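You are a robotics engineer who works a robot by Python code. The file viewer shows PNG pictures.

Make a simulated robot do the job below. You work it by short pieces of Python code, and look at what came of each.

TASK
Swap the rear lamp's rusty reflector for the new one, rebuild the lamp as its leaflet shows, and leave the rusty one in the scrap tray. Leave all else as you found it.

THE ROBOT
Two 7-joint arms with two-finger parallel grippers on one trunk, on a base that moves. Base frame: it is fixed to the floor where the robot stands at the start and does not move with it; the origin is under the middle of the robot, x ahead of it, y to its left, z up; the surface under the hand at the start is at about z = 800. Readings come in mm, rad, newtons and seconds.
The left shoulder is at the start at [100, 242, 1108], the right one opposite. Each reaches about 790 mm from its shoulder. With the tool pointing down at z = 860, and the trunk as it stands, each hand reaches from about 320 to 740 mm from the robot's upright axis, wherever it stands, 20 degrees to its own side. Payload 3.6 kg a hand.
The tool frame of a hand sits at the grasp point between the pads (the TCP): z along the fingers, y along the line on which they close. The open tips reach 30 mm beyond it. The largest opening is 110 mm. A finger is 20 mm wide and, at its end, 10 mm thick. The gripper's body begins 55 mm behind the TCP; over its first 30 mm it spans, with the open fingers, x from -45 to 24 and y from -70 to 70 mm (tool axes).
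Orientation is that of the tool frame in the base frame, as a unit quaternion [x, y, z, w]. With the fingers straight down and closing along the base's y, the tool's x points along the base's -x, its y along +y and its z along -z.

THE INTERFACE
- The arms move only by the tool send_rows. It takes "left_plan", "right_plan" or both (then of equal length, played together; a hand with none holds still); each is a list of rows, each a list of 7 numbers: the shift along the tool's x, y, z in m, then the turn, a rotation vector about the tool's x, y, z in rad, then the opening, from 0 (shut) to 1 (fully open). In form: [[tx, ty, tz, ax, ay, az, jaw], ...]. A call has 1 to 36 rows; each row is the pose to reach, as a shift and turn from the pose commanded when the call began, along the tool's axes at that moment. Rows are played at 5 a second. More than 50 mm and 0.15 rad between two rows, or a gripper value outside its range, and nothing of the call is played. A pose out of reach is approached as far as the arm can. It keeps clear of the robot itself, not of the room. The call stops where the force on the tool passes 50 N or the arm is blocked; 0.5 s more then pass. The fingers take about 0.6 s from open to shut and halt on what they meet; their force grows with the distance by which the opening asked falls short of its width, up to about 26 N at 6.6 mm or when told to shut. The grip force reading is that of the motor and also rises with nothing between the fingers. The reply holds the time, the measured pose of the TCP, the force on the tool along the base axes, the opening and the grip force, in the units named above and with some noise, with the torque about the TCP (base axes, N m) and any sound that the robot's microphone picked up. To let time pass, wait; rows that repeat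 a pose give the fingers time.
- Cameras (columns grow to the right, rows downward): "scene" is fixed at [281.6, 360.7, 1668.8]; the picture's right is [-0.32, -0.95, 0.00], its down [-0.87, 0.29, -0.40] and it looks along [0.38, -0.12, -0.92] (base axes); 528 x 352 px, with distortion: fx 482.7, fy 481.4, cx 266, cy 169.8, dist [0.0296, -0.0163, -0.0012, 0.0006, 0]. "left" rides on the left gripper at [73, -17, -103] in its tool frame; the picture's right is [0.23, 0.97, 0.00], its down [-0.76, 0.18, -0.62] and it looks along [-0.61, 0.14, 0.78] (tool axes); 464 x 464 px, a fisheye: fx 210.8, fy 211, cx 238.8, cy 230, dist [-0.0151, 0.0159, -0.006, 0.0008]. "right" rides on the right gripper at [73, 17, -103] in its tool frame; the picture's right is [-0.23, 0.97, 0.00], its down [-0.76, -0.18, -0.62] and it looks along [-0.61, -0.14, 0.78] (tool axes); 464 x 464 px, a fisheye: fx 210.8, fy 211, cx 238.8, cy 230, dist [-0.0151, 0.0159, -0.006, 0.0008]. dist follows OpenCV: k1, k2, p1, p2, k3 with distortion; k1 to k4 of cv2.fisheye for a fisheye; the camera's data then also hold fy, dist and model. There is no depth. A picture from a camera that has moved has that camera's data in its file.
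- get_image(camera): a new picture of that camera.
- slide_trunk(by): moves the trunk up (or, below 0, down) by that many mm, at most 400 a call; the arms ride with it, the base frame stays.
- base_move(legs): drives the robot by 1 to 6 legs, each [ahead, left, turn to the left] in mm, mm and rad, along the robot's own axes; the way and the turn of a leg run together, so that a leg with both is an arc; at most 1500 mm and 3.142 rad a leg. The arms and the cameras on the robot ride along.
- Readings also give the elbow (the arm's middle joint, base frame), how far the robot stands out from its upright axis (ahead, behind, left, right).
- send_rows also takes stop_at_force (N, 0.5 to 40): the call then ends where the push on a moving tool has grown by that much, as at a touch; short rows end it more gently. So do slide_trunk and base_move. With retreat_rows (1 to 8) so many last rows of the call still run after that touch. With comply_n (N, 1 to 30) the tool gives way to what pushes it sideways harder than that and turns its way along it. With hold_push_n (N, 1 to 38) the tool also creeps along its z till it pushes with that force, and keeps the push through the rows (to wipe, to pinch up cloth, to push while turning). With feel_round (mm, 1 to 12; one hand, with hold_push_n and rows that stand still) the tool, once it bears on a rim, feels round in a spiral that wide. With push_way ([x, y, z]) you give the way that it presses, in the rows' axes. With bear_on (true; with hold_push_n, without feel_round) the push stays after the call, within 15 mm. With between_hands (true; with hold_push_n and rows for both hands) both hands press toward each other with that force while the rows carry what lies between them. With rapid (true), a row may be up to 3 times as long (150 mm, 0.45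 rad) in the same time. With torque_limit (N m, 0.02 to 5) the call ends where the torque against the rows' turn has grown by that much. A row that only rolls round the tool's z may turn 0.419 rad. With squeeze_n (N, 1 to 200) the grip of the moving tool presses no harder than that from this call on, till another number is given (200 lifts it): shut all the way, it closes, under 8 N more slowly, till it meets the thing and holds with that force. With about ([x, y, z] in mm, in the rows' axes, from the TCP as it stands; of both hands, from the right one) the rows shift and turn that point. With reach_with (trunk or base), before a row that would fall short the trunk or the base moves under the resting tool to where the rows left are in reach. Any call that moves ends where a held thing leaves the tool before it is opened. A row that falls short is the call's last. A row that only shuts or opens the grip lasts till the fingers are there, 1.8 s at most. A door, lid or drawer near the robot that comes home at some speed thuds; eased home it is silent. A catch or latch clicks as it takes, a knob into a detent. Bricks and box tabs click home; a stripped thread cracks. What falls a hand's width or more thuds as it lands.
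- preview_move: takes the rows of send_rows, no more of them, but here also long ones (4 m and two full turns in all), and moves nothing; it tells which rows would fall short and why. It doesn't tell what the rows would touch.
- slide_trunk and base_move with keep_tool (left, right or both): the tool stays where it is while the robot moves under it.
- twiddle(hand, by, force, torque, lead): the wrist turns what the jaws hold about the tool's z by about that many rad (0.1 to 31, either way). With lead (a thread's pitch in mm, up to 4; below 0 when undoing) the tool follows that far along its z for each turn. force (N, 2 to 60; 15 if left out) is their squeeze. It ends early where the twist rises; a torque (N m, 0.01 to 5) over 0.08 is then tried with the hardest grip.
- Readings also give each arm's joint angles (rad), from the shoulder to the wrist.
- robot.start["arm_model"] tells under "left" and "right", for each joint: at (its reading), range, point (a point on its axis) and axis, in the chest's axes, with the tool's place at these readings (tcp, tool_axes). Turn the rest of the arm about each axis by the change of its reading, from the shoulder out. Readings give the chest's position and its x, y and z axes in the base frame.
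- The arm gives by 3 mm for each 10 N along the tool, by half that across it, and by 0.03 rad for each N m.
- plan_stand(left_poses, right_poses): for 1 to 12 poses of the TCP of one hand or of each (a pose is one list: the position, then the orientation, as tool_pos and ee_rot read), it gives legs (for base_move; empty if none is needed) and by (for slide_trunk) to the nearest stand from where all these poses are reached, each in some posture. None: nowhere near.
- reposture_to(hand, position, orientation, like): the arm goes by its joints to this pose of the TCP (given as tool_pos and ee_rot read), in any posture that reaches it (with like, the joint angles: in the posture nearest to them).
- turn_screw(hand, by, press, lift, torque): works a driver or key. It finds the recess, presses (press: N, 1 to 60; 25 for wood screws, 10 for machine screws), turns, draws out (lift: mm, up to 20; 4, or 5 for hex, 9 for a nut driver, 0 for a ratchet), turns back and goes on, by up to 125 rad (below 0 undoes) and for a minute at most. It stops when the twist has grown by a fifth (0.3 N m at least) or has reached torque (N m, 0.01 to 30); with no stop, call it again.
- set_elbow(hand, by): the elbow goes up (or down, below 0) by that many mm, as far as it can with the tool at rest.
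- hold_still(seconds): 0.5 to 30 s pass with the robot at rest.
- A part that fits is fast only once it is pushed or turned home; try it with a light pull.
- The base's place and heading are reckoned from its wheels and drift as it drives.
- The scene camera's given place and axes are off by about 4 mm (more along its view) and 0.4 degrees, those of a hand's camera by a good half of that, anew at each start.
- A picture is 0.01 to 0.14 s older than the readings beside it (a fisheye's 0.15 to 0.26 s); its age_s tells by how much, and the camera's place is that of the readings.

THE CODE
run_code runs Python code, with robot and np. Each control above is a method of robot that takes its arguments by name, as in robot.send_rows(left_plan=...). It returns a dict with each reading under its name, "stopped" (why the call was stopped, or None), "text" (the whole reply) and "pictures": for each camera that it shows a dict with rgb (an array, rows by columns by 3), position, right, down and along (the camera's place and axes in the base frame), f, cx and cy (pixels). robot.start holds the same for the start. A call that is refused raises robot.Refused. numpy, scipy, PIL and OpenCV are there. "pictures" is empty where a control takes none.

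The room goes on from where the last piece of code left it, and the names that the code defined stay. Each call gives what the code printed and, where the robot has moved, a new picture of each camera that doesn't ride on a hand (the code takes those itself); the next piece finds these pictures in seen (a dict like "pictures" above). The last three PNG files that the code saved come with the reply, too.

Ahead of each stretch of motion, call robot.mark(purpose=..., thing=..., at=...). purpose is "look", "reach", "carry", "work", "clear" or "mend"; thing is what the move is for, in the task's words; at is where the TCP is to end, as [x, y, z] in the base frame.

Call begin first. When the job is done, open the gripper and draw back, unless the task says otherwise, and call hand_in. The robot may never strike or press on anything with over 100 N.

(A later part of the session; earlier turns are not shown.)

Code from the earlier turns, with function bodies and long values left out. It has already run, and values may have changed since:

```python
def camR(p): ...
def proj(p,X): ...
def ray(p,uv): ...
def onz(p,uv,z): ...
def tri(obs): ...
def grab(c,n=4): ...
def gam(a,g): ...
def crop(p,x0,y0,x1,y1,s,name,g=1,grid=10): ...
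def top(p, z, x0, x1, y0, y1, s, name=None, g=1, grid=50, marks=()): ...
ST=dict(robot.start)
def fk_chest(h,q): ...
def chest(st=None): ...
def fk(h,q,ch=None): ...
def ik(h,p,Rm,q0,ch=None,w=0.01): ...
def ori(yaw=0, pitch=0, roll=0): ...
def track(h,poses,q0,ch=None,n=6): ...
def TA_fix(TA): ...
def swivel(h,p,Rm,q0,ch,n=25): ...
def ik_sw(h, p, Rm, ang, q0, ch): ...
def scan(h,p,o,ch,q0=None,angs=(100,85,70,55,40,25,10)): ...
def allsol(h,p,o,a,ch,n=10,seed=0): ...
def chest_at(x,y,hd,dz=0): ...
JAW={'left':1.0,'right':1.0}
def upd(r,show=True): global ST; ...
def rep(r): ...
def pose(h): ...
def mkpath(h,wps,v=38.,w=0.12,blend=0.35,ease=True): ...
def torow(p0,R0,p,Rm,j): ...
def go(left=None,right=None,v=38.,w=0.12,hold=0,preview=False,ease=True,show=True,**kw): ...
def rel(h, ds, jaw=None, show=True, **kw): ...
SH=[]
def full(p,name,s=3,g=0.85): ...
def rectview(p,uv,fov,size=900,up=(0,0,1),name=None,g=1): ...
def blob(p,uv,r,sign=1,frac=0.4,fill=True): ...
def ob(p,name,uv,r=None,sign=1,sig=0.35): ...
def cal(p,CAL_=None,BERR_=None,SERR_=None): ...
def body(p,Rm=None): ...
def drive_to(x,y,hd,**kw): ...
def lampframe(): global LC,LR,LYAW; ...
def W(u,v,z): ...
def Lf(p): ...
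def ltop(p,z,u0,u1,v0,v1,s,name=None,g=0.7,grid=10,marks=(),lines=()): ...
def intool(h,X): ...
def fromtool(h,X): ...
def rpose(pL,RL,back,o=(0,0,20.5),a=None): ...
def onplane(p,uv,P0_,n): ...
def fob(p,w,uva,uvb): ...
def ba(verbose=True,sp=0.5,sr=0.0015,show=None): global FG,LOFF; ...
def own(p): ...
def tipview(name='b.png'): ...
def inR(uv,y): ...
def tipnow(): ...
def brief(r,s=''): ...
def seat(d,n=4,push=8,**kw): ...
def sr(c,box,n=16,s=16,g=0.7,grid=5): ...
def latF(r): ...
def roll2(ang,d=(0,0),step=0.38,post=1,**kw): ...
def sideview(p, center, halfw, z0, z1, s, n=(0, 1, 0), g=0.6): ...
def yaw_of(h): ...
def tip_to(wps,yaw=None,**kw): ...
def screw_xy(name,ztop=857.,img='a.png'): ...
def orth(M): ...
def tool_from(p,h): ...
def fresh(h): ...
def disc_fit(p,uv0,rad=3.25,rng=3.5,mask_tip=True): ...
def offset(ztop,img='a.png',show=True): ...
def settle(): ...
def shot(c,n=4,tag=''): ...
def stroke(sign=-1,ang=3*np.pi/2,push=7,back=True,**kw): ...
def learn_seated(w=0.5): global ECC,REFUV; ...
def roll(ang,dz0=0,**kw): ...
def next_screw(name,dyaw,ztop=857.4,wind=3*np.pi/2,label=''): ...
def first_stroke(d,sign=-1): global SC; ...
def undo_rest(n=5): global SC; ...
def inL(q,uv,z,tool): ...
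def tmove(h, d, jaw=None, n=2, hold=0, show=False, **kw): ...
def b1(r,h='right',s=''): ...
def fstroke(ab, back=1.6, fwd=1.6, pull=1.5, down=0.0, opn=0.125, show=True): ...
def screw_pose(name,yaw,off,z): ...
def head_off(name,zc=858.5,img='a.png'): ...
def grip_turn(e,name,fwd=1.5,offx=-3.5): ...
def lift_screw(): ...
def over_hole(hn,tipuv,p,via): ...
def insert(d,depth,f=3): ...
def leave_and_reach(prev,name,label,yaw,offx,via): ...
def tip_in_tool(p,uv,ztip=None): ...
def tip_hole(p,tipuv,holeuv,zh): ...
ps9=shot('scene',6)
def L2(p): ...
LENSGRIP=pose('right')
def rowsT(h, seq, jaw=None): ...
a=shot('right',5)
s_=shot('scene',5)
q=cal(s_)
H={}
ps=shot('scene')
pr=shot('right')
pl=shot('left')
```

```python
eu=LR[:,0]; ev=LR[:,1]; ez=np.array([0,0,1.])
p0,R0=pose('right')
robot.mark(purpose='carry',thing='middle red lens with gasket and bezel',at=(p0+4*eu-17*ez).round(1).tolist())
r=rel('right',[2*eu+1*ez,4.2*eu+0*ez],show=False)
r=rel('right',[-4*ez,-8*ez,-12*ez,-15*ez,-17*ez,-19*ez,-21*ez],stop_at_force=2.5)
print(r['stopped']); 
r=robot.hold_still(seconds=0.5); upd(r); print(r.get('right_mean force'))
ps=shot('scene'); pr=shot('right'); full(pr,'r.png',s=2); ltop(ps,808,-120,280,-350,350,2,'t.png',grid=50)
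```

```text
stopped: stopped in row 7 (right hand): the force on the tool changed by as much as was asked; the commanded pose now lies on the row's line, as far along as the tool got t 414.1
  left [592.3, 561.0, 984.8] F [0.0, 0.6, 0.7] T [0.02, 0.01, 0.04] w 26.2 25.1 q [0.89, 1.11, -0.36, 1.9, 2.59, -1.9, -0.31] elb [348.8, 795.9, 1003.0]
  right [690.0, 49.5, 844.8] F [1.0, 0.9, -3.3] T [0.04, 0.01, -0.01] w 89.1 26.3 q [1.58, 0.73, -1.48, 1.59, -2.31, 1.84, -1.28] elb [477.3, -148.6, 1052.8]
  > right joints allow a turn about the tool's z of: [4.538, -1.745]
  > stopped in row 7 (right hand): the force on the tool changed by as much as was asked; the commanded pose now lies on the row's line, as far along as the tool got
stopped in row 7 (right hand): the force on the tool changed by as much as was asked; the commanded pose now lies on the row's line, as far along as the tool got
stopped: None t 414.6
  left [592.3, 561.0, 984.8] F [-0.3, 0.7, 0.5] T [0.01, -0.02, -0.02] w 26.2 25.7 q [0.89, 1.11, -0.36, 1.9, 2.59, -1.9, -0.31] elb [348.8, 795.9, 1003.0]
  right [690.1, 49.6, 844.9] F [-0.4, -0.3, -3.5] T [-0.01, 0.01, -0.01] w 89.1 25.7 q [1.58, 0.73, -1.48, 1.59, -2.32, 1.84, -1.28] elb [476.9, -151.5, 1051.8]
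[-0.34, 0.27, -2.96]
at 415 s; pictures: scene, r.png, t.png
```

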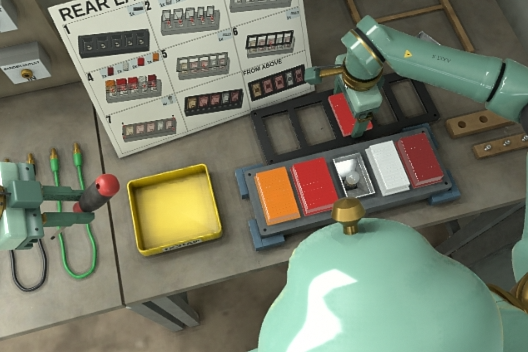

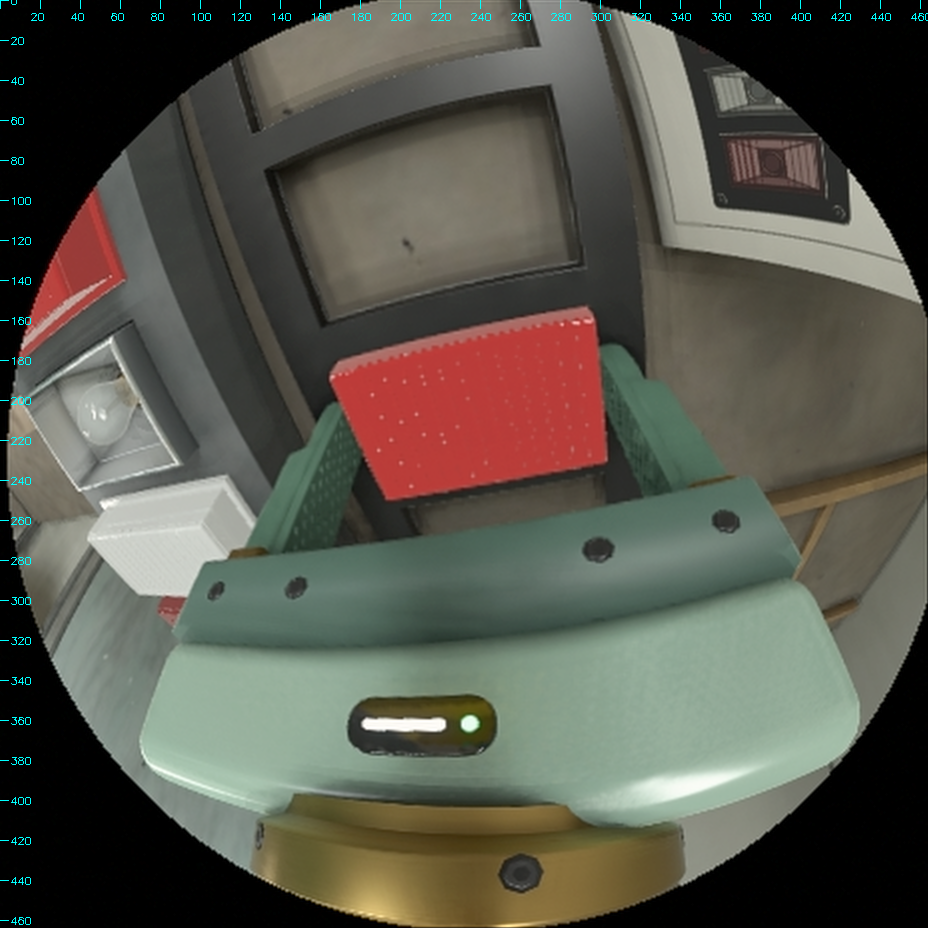

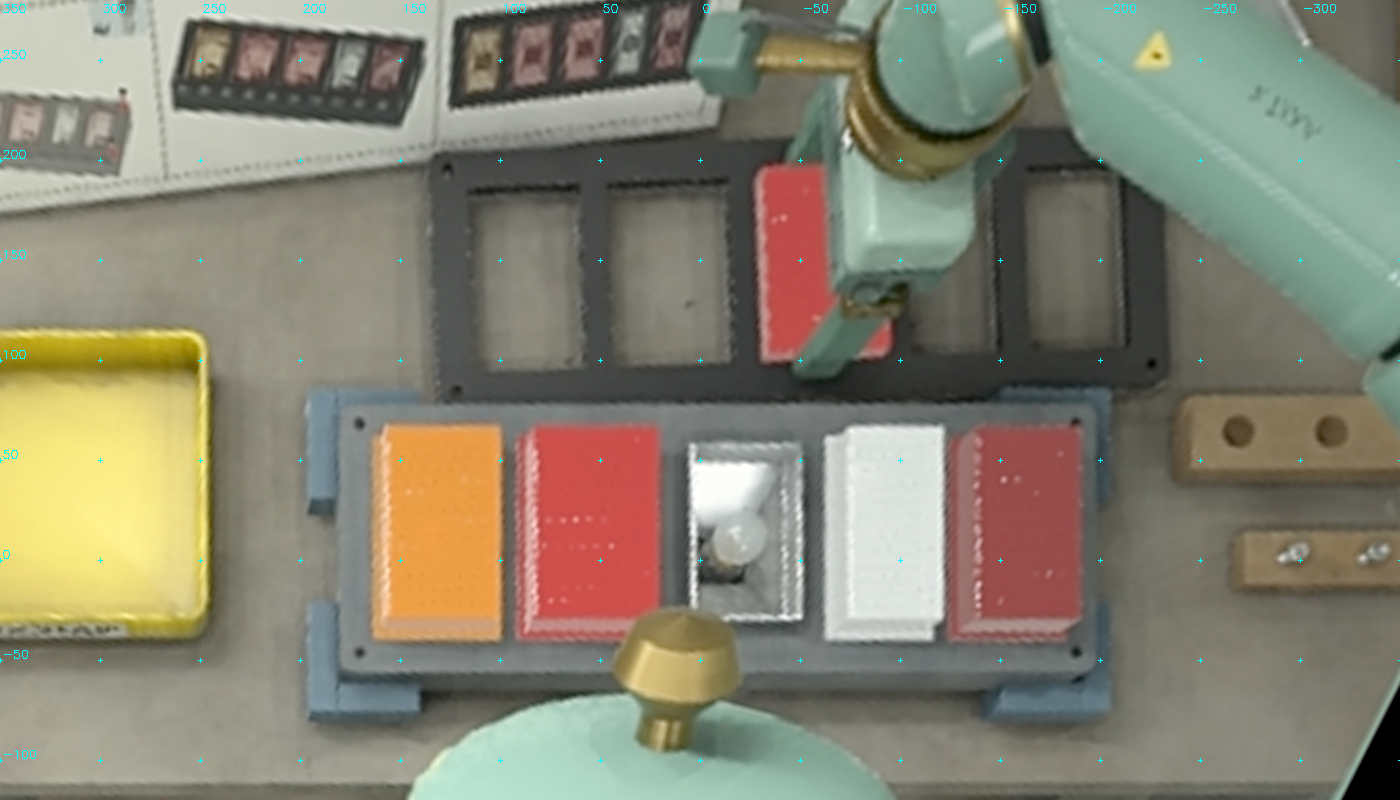

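```python
r=rel('right',[-0.7*ez,-0.7*ez,-0.7*ez],show=False); print(r.get('right_mean force'), r['right_tool_pos'])
STACKDOWN=fresh('right'); STACKPIC=shot('right'); print(STACKDOWN[0], Lf(STACKDOWN[0]), yaw_of('right'))
RX=ori(LYAW-90) if abs(LYAW)>1 else ori(np.degrees(LYAW)-90)
print(LYAW, RX, LENSGRIP)
```

```text
[0.0, 0.5, -1.65] [689.5, 49.1, 844.7]
[688.22604904  48.79072959 844.73136357] [142.53801866 -53.29185832 844.73136357] -91.32442438189237
-3.645902152197804 [[ 0.06359006  0.9979761   0.        ]
 [ 0.9979761  -0.06359006  0.        ]
 [ 0.          0.         -1.        ]] (array([548.61, 107.25, 884.41]), array([[ 0.06144228,  0.99809308, -0.0059199 ],
       [ 0.99810862, -0.06142916,  0.00237312],
       [ 0.00200494, -0.00605452, -0.99997966]]))
at 416 s; pictures: scene
```

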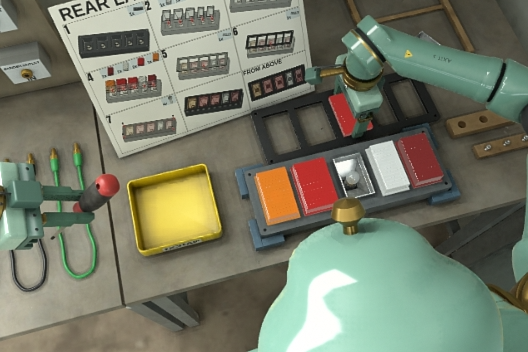

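```python
p0,R0=pose('right')
robot.mark(purpose='clear',thing='middle red lens with gasket and bezel',at=(p0+25*ez).round(1).tolist())
r=rel('right',[0*ez,0*ez],jaw=0.93,show=False)
robot.mark(purpose='reach',thing='left red lens',at=W(0,64,879).round(1).tolist())
r=go(right=[(p0+30*ez,R0,0.93),(W(120,-35,905),RX,0.93),(W(40,40,914),RX,0.93),(W(0,64,903),RX,0.93)],v=36)
pr=shot('right'); full(pr,'r.png',s=2); ltop(pr,863,-90,90,-60,190,5,'t.png',grid=10,lines=[((-45,34),(45,34)),((-45,94),(45,94)),((-45,34),(-45,94)),((45,34),(45,94))])
print(Lf(fresh('right')[0]))
```

```text
stopped: None t 419.2
  left [592.1, 561.1, 984.9] F [-0.1, 0.6, 1.0] T [0.03, -0.01, 0.02] w 26.2 25.4 q [0.89, 1.11, -0.36, 1.9, 2.59, -1.9, -0.31] elb [348.8, 795.9, 1003.0]
  right [553.9, 174.4, 902.7] F [0.6, 0.1, -0.4] T [0.02, 0.05, 0.02] w 102.3 0.1 q [1.64, 0.58, -1.44, 2.11, -2.36, 2.07, -0.7] elb [504.1, -107.1, 1066.6]
  > right joints allow a turn about the tool's z of: [4.014, -2.443]
[-7.71003847e-01  6.27091760e+01  9.03526783e+02]
at 420 s; pictures: scene, r.png, t.png
```

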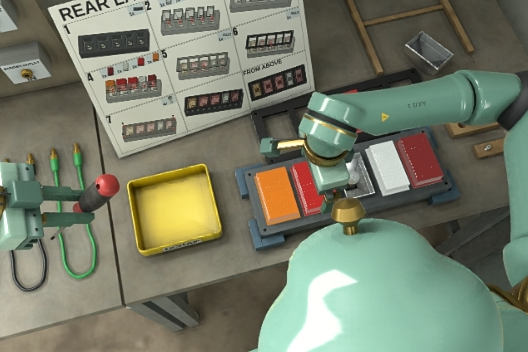

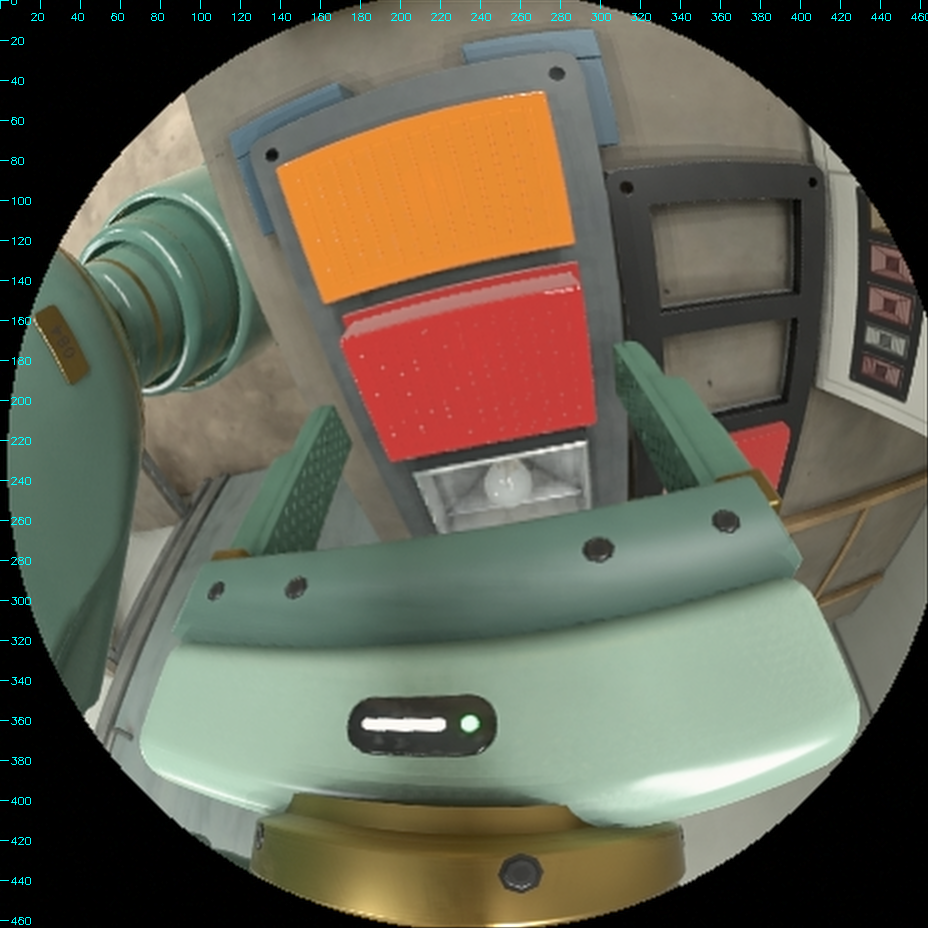

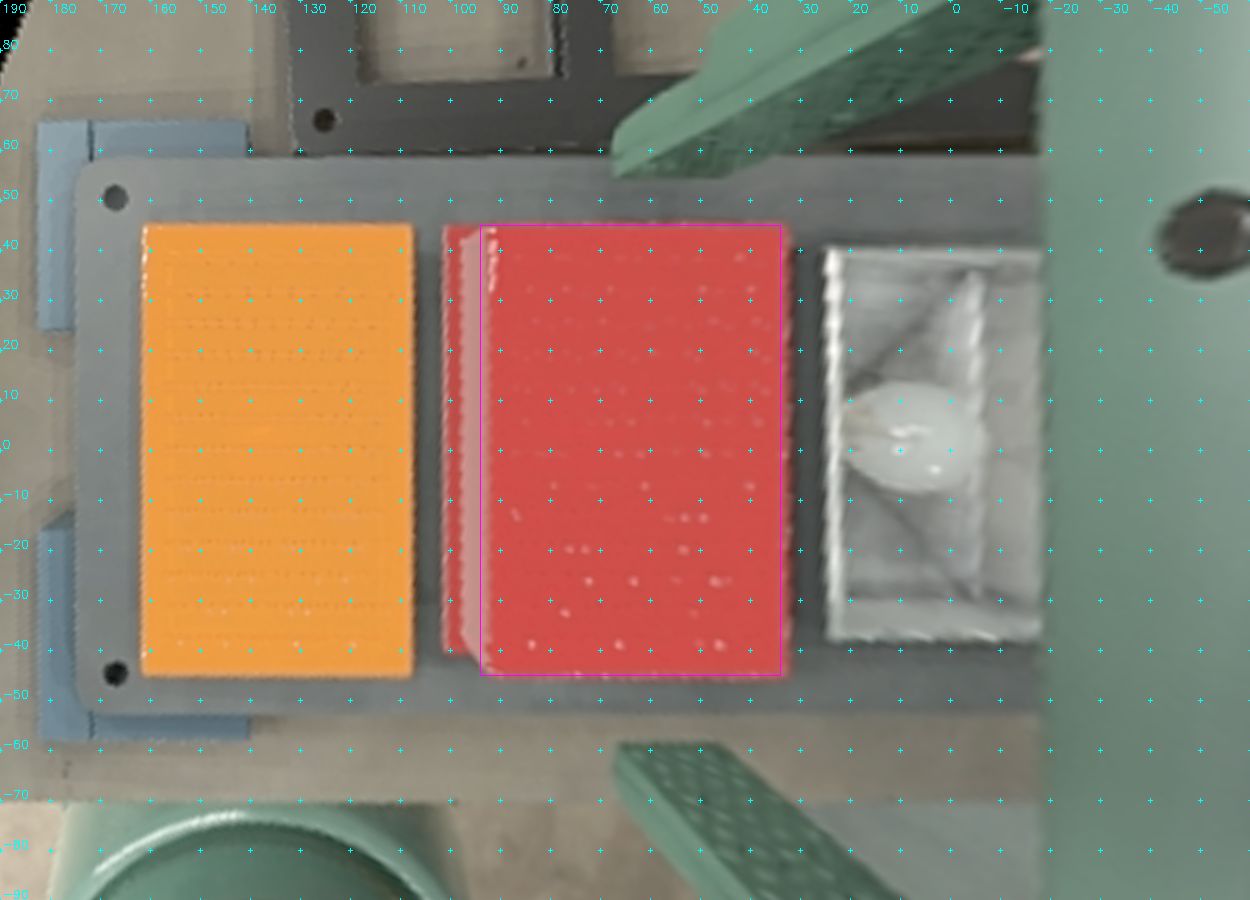

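```python
RED1PRE=pr
robot.mark(purpose='reach',thing='left red lens',at=W(0,62.5,879).round(1).tolist())
r=go(right=[(W(-0.3,62.5,879),RX,0.93)],v=12,show=False)
r=rel('right',[0*ez],jaw=0.0,squeeze_n=200)
RED1GRIP=fresh('right'); RED1PIC=shot('right'); print(Lf(RED1GRIP[0]),yaw_of('right'))
robot.mark(purpose='work',thing='left red lens',at=W(0,62.5,905).round(1).tolist())
r=rel('right',[2*ez,4*ez,7*ez,10*ez,14*ez,18*ez],stop_at_force=20); print(r['text'][:600])
pr=shot('right'); full(pr,'r.png',s=2); full(RED1PIC,'r0.png',s=2)
```

```text
stopped: None t 421.9
  left [592.1, 561.2, 984.9] F [-0.3, -0.2, -0.5] T [0.0, -0.01, 0.02] w 26.2 25.1 q [0.89, 1.11, -0.36, 1.9, 2.6, -1.9, -0.31] elb [348.8, 795.9, 1003.0]
  right [552.9, 175.0, 877.3] F [-0.1, 0.0, -0.2] T [-0.01, -0.01, -0.02] w 89.3 26.3 q [1.57, 0.59, -1.44, 2.1, -2.42, 2.04, -0.7] elb [499.2, -106.0, 1045.3]
  > right joints allow a turn about the tool's z of: [4.014, -2.618]
[-8.63189834e-01  6.38391982e+01  8.77789624e+02] -93.83613582322313
stopped: None t 424.0
  left [592.1, 561.2, 984.9] F [-0.7, -0.1, -0.1] T [-0.05, 0.02, 0.03] w 26.2 25.4 q [0.89, 1.11, -0.36, 1.9, 2.59, -1.9, -0.31] elb [348.8, 795.9, 1003.0]
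  right [553.8, 175.0, 895.4] F [-0.4, 0.3, -0.5] T [0.0, -0.02, 0.02] w 89.3 25.6 q [1.61, 0.59, -1.43, 2.1, -2.39, 2.07, -0.71] elb [500.7, -106.7, 1053.7]
  > right joints allow a turn about the tool's z of: [4.014, -2.618]
time_s: 424.0
left_tool_pos: [592.1, 561.2, 984.9]
left_ee_rot: [0.654, 0.653, -0.27, 0.271]
left_contact_force: [-0.7, -0.1, -0.1]
left_ft_torque: [-0.05, 0.02, 0.03]
left_gripper_width: 26.2
left_gripper_force: 25.4
left_joint angles: [0.894, 1.114, -0.36, 1.899, 2.594, -1.895, -0.311]
left_elbow: [348.8, 795.9, 1003.0]
right_tool_pos: [553.8, 175.0, 895.4]
right_ee_rot: [0.731, 0.682, 0.001, -0.002]
right_contact_force: [-0.4, 0.3, -0.5]
right_ft_torque: [0.0, -0.02, 0.02]
right_gripper_width: 89.3
right_gripper_force: 25.6
right_joint angles: [1.613, 0.586, -1.426, 2.105, -2.386, 2.072, -0
at 425 s; pictures: scene, r.png, r0.png
```

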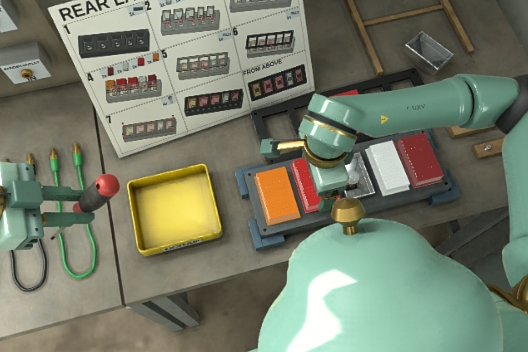

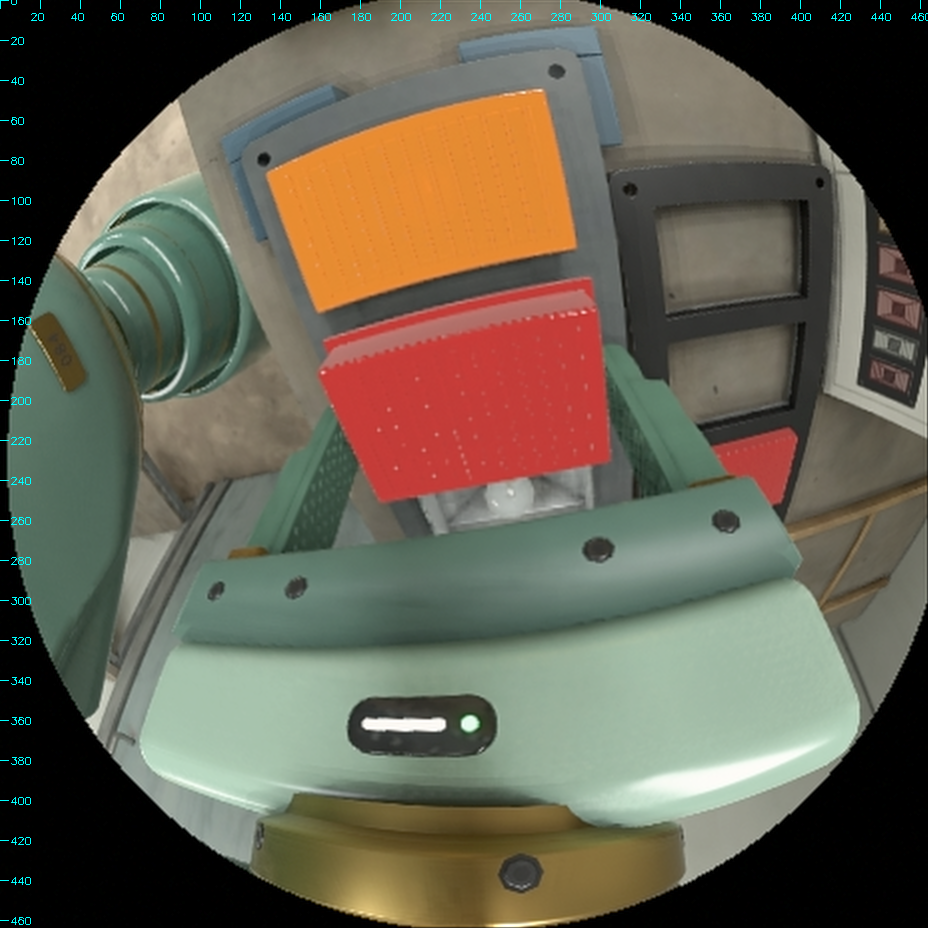

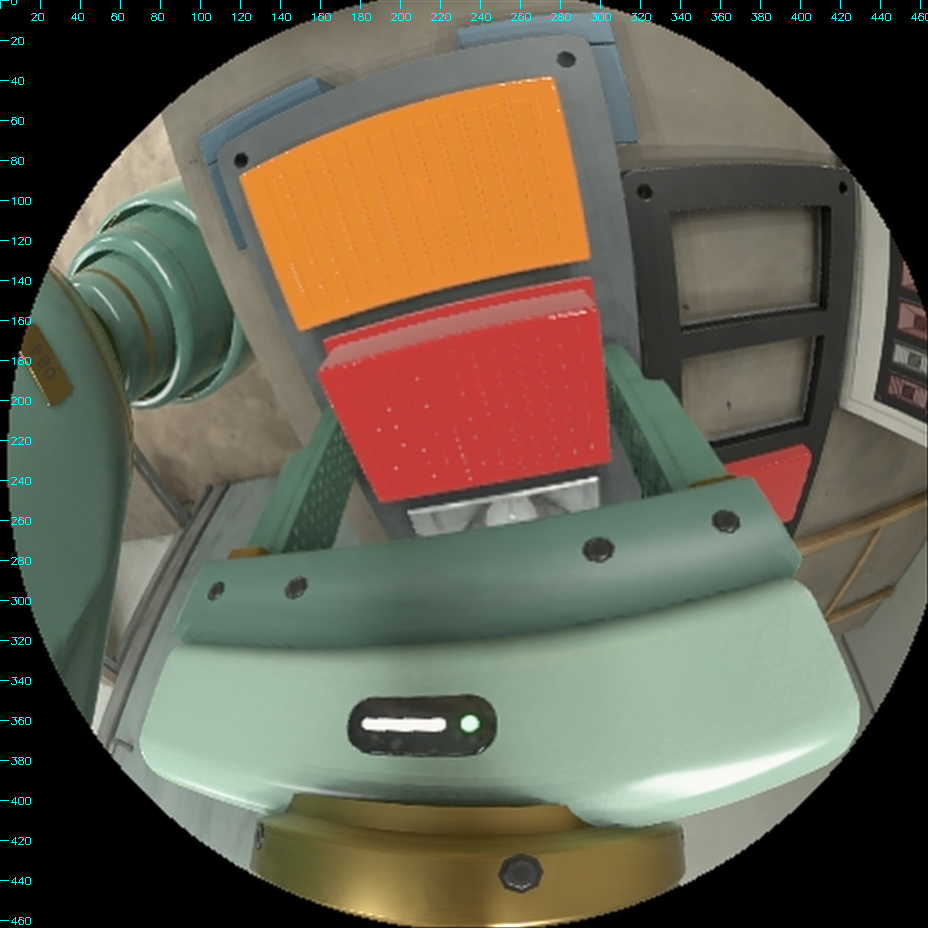

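```python
RY=ori(LYAW)
p0,R0=pose('right')
robot.mark(purpose='carry',thing='left red lens',at=W(143,200,838.5).round(1).tolist())
path=[(p0+18*ez,R0,0.0),(W(50,110,925),ori(LYAW-60),0.0),(W(130,190,900),ori(LYAW-8),0.0),(W(143,200,872),RY,0.0),(W(143,200,848),RY,0.0)]
go(right=path,v=36,preview=True)
r=go(right=path,v=36)
ps=shot('scene'); pr=shot('right'); full(pr,'r.png',s=2); crop(ps,220,90,460,260,6,'s.png',g=0.8)
```

```text
16 rows; every row is in reach
stopped: None t 428.1
  left [592.2, 561.2, 984.9] F [0.0, 0.0, -0.9] T [-0.02, 0.0, -0.01] w 26.2 25.3 q [0.89, 1.11, -0.36, 1.9, 2.59, -1.9, -0.31] elb [348.8, 795.9, 1003.0]
  right [706.9, 301.7, 849.1] F [-0.6, 1.3, 0.0] T [0.03, 0.01, 0.02] w 89.3 26.2 q [1.73, 0.01, -1.7, 1.07, -2.09, 1.71, -2.53] elb [543.0, 68.4, 1080.5]
  > right joints allow a turn about the tool's z of: [5.76, -0.524]
at 429 s; pictures: scene, r.png, s.png
```

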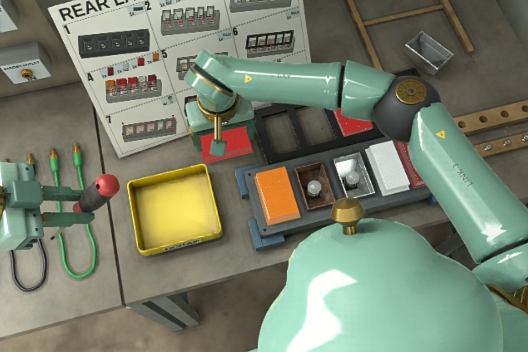

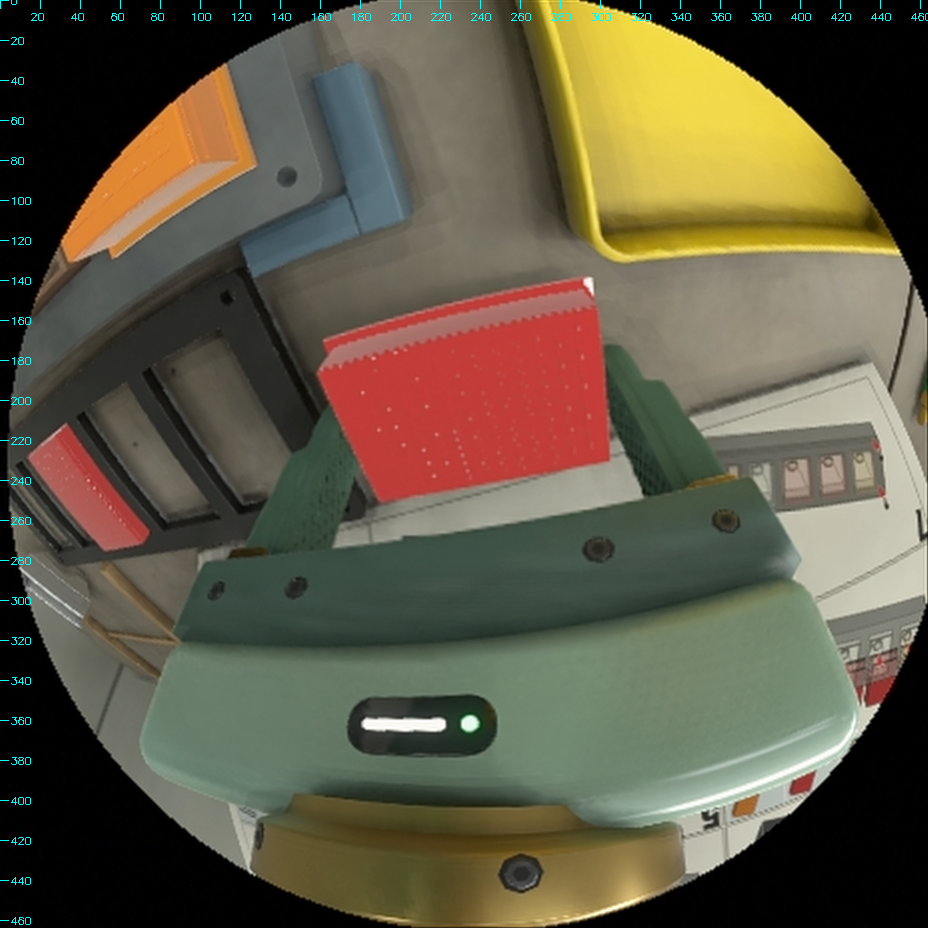

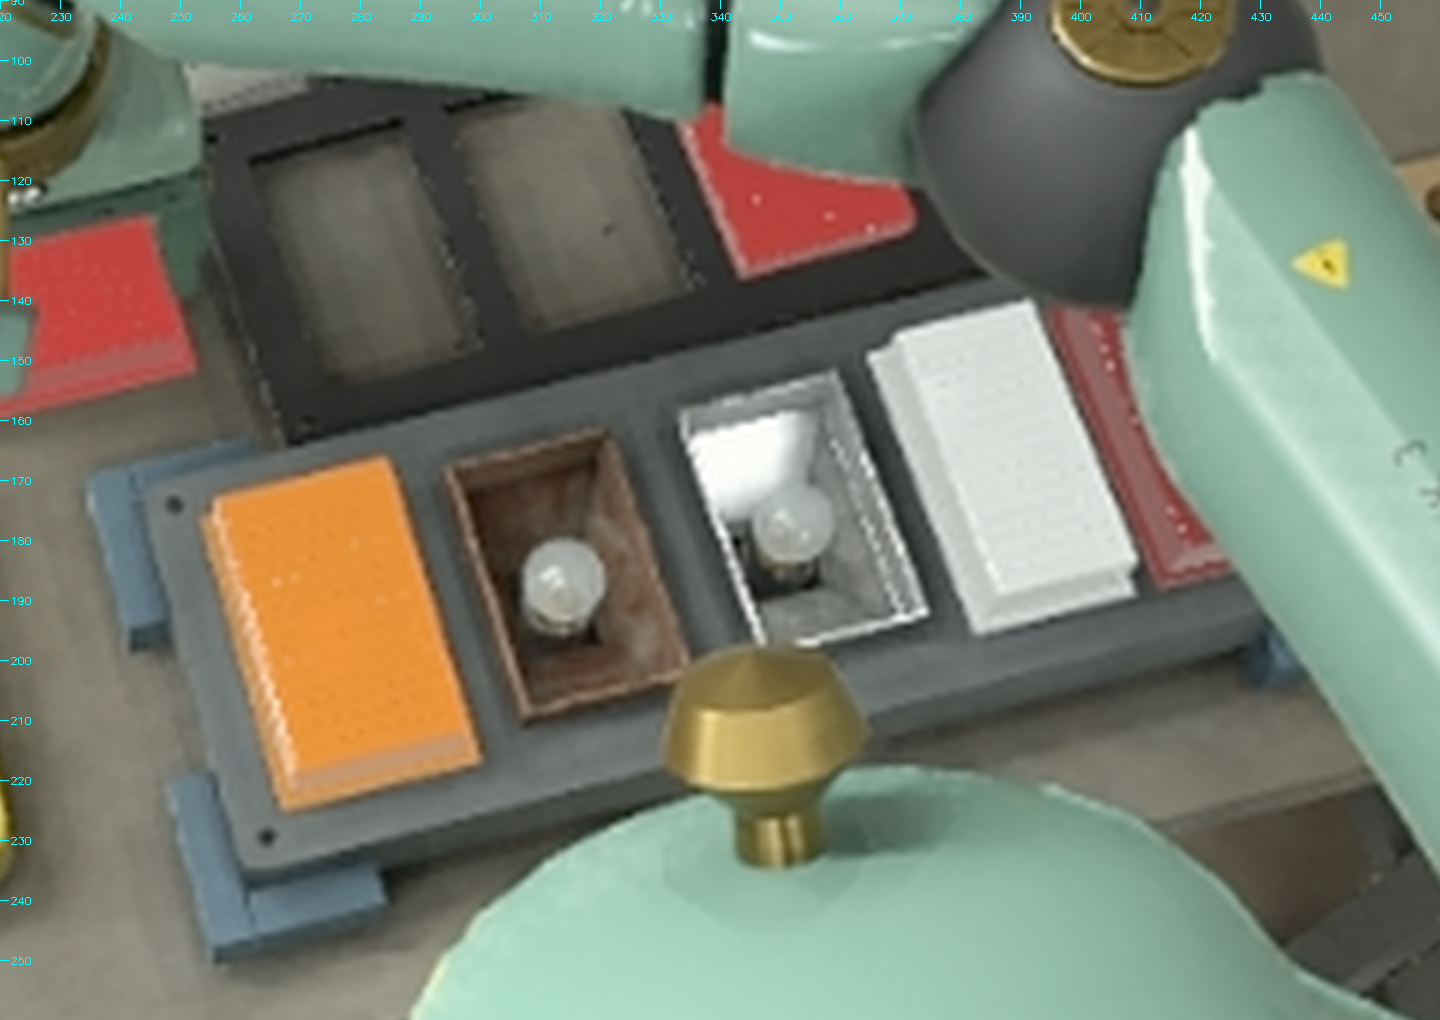

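```python
PSR=ps
r=rel('right',[-4*ez,-7*ez,-9*ez,-11*ez,-13*ez],stop_at_force=2.0)
RED1DOWN=fresh('right'); RED1DPIC=shot('right'); print(Lf(RED1DOWN[0]),yaw_of('right'), ST.get('right_mean force'))
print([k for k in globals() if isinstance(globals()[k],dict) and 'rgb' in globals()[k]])
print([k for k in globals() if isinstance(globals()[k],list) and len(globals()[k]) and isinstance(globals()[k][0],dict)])
```

```text
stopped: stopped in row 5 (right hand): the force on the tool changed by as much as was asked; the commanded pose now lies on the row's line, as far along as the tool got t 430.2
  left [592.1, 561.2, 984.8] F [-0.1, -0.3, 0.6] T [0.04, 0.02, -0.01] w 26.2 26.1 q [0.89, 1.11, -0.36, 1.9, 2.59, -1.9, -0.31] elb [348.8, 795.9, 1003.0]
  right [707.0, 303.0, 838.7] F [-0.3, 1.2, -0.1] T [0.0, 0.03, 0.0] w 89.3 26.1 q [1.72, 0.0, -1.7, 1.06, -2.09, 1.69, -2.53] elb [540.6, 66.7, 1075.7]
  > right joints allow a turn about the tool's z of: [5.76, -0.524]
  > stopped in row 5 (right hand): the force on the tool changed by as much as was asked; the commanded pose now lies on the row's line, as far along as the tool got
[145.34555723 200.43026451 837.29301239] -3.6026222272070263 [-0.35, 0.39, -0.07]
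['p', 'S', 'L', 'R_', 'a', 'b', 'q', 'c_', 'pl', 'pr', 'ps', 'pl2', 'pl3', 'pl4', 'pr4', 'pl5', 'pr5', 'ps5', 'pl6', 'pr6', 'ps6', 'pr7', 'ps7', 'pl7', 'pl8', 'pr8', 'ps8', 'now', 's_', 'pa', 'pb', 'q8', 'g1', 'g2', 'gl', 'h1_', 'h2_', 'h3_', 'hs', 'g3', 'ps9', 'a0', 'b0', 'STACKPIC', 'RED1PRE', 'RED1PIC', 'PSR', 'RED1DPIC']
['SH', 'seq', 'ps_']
at 431 s; pictures: scene
```

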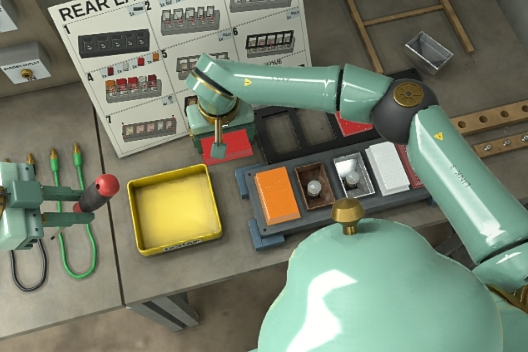

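```python
print(len(SH))
# leaflet panel 3 position
X3=onz(cal(PSR),(262,2),802); X2=onz(cal(PSR),(190,20),802); print(X3,X2)
c=[]
for i,p in enumerate(SH):
    q=cal(p); uv=proj(q,X3+np.array([15,0,0])); 
    H,Wd=p['rgb'].shape[:2]
    if 0<uv[0]<Wd and 0<uv[1]<H and p['cam']!='scene' and np.hypot(uv[0]-238,uv[1]-230)<225:
        J=np.array([proj(q,X3+np.array(d))-proj(q,X3) for d in [(1,0,0),(0,1,0)]])
        col=p['rgb'][int(uv[1]),int(uv[0])]
        c.append((np.linalg.svd(J)[1].min().round(2),np.linalg.svd(J)[1].max().round(2),i,p['cam'],uv.round(),col))
for x in sorted(c,key=lambda x:-x[0])[:25]: print(x)
```

```text
133
[1026.81706485  117.63815478  802.        ] [1029.00278612  286.67057808  802.        ]
(np.float64(0.25), np.float64(0.4), 10, 'left', array([368., 190.]), array([172, 177, 167], dtype=uint8))
(np.float64(0.24), np.float64(0.42), 3, 'left', array([198., 286.]), array([51, 71, 64], dtype=uint8))
(np.float64(0.24), np.float64(0.42), 6, 'left', array([198., 286.]), array([52, 72, 65], dtype=uint8))
(np.float64(0.22), np.float64(0.51), 8, 'left', array([256., 308.]), array([26, 38, 31], dtype=uint8))
(np.float64(0.21), np.float64(0.32), 16, 'right', array([158., 339.]), array([114, 144, 125], dtype=uint8))
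(np.float64(0.2), np.float64(0.33), 18, 'right', array([153., 362.]), array([106, 136, 115], dtype=uint8))
(np.float64(0.2), np.float64(0.33), 22, 'right', array([153., 363.]), array([113, 142, 120], dtype=uint8))
(np.float64(0.18), np.float64(0.56), 9, 'left', array([257., 332.]), array([14, 19, 16], dtype=uint8))
(np.float64(0.17), np.float64(0.37), 4, 'right', array([390., 272.]), array([108, 125, 115], dtype=uint8))
(np.float64(0.17), np.float64(0.37), 7, 'right', array([390., 272.]), array([105, 121, 112], dtype=uint8))
(np.float64(0.17), np.float64(0.37), 11, 'right', array([390., 272.]), array([ 96, 112, 103], dtype=uint8))
(np.float64(0.17), np.float64(0.33), 74, 'right', array([187., 299.]), array([35, 50, 41], dtype=uint8))
(np.float64(0.16), np.float64(0.36), 13, 'right', array([234., 319.]), array([33, 48, 40], dtype=uint8))
(np.float64(0.15), np.float64(0.32), 78, 'right', array([406., 254.]), array([68, 64, 52], dtype=uint8))
(np.float64(0.15), np.float64(0.41), 99, 'right', array([412., 284.]), array([71, 66, 55], dtype=uint8))
(np.float64(0.14), np.float64(0.32), 15, 'left', array([384., 180.]), array([94, 98, 88], dtype=uint8))
(np.float64(0.14), np.float64(0.32), 20, 'left', array([384., 180.]), array([ 97, 102,  92], dtype=uint8))
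(np.float64(0.14), np.float64(0.29), 21, 'left', array([371., 169.]), array([178, 184, 171], dtype=uint8))
(np.float64(0.14), np.float64(0.3), 24, 'right', array([226., 313.]), array([40, 56, 48], dtype=uint8))
(np.float64(0.14), np.float64(0.29), 26, 'left', array([371., 169.]), array([186, 192, 179], dtype=uint8))
(np.float64(0.14), np.float64(0.3), 27, 'right', array([226., 316.]), array([36, 52, 44], dtype=uint8))
(np.float64(0.14), np.float64(0.29), 29, 'left', array([371., 169.]), array([185, 191, 178], dtype=uint8))
(np.float64(0.14), np.float64(0.31), 30, 'right', array([174., 308.]), array([45, 62, 54], dtype=uint8))
(np.float64(0.14), np.float64(0.29), 32, 'left', array([371., 169.]), array([184, 190, 178], dtype=uint8))
(np.float64(0.14), np.float64(0.29), 35, 'left', array([371., 169.]), array([185, 191, 178], dtype=uint8))
at 431 s; pictures: none, as the robot has not moved
```

```python
top(cal(SH[10]),802,700,1200,20,520,2,'a.png',g=0.9,grid=0)
crop(PSR,130,0,320,60,8,'b.png',g=1.2)
crop(RED1PRE,195,205,310,275,10,'c.png',g=1.2)
```

```text
at 431 s; pictures: a.png, b.png, c.png
```

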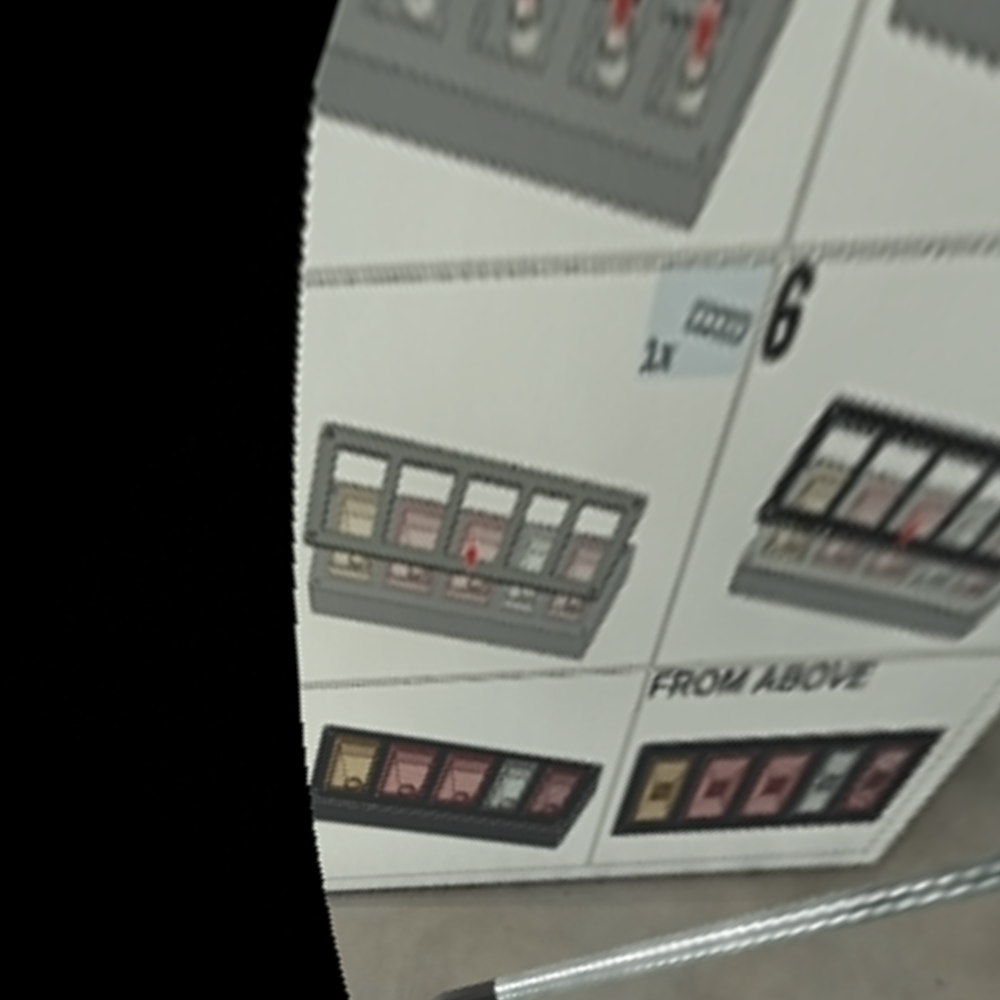

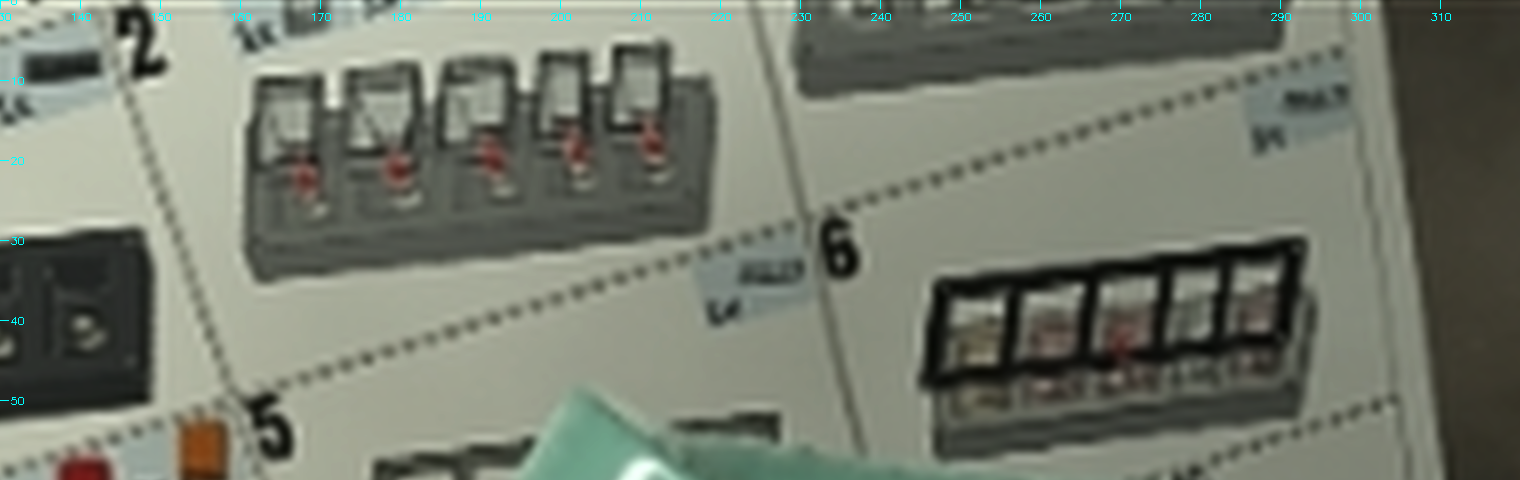

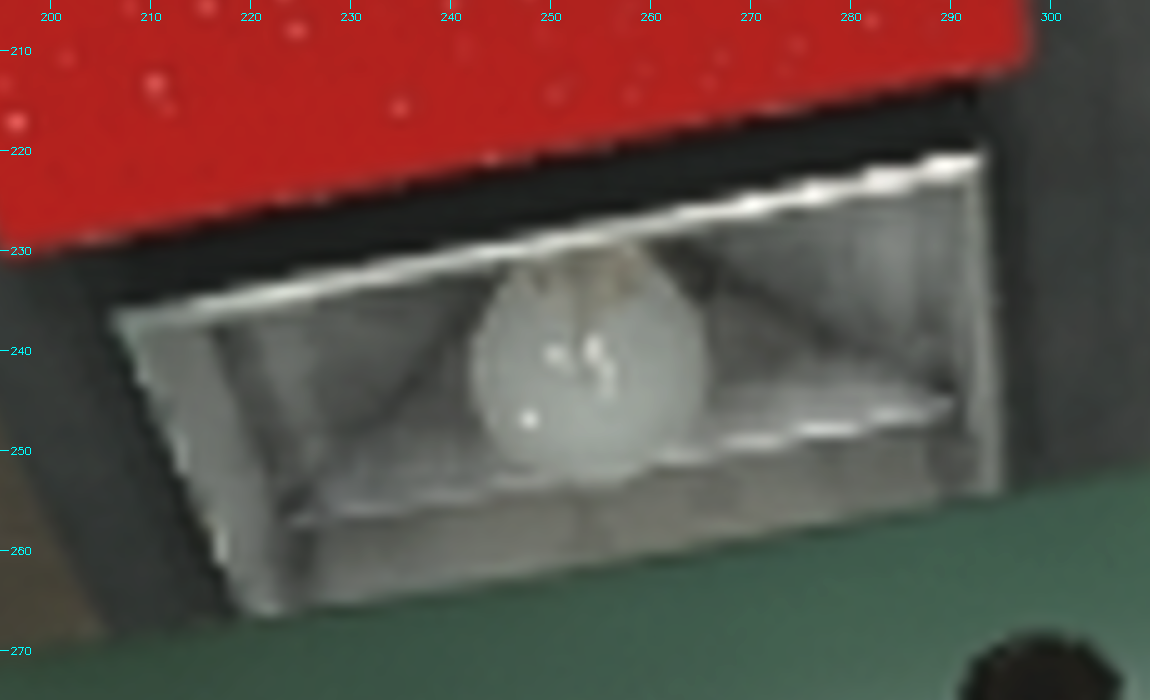

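```python
full(SH[10],'a.png',s=2); full(SH[3],'b.png',s=2); full(SH[21],'c.png',s=2)
```

```text
at 431 s; pictures: a.png, b.png, c.png
```

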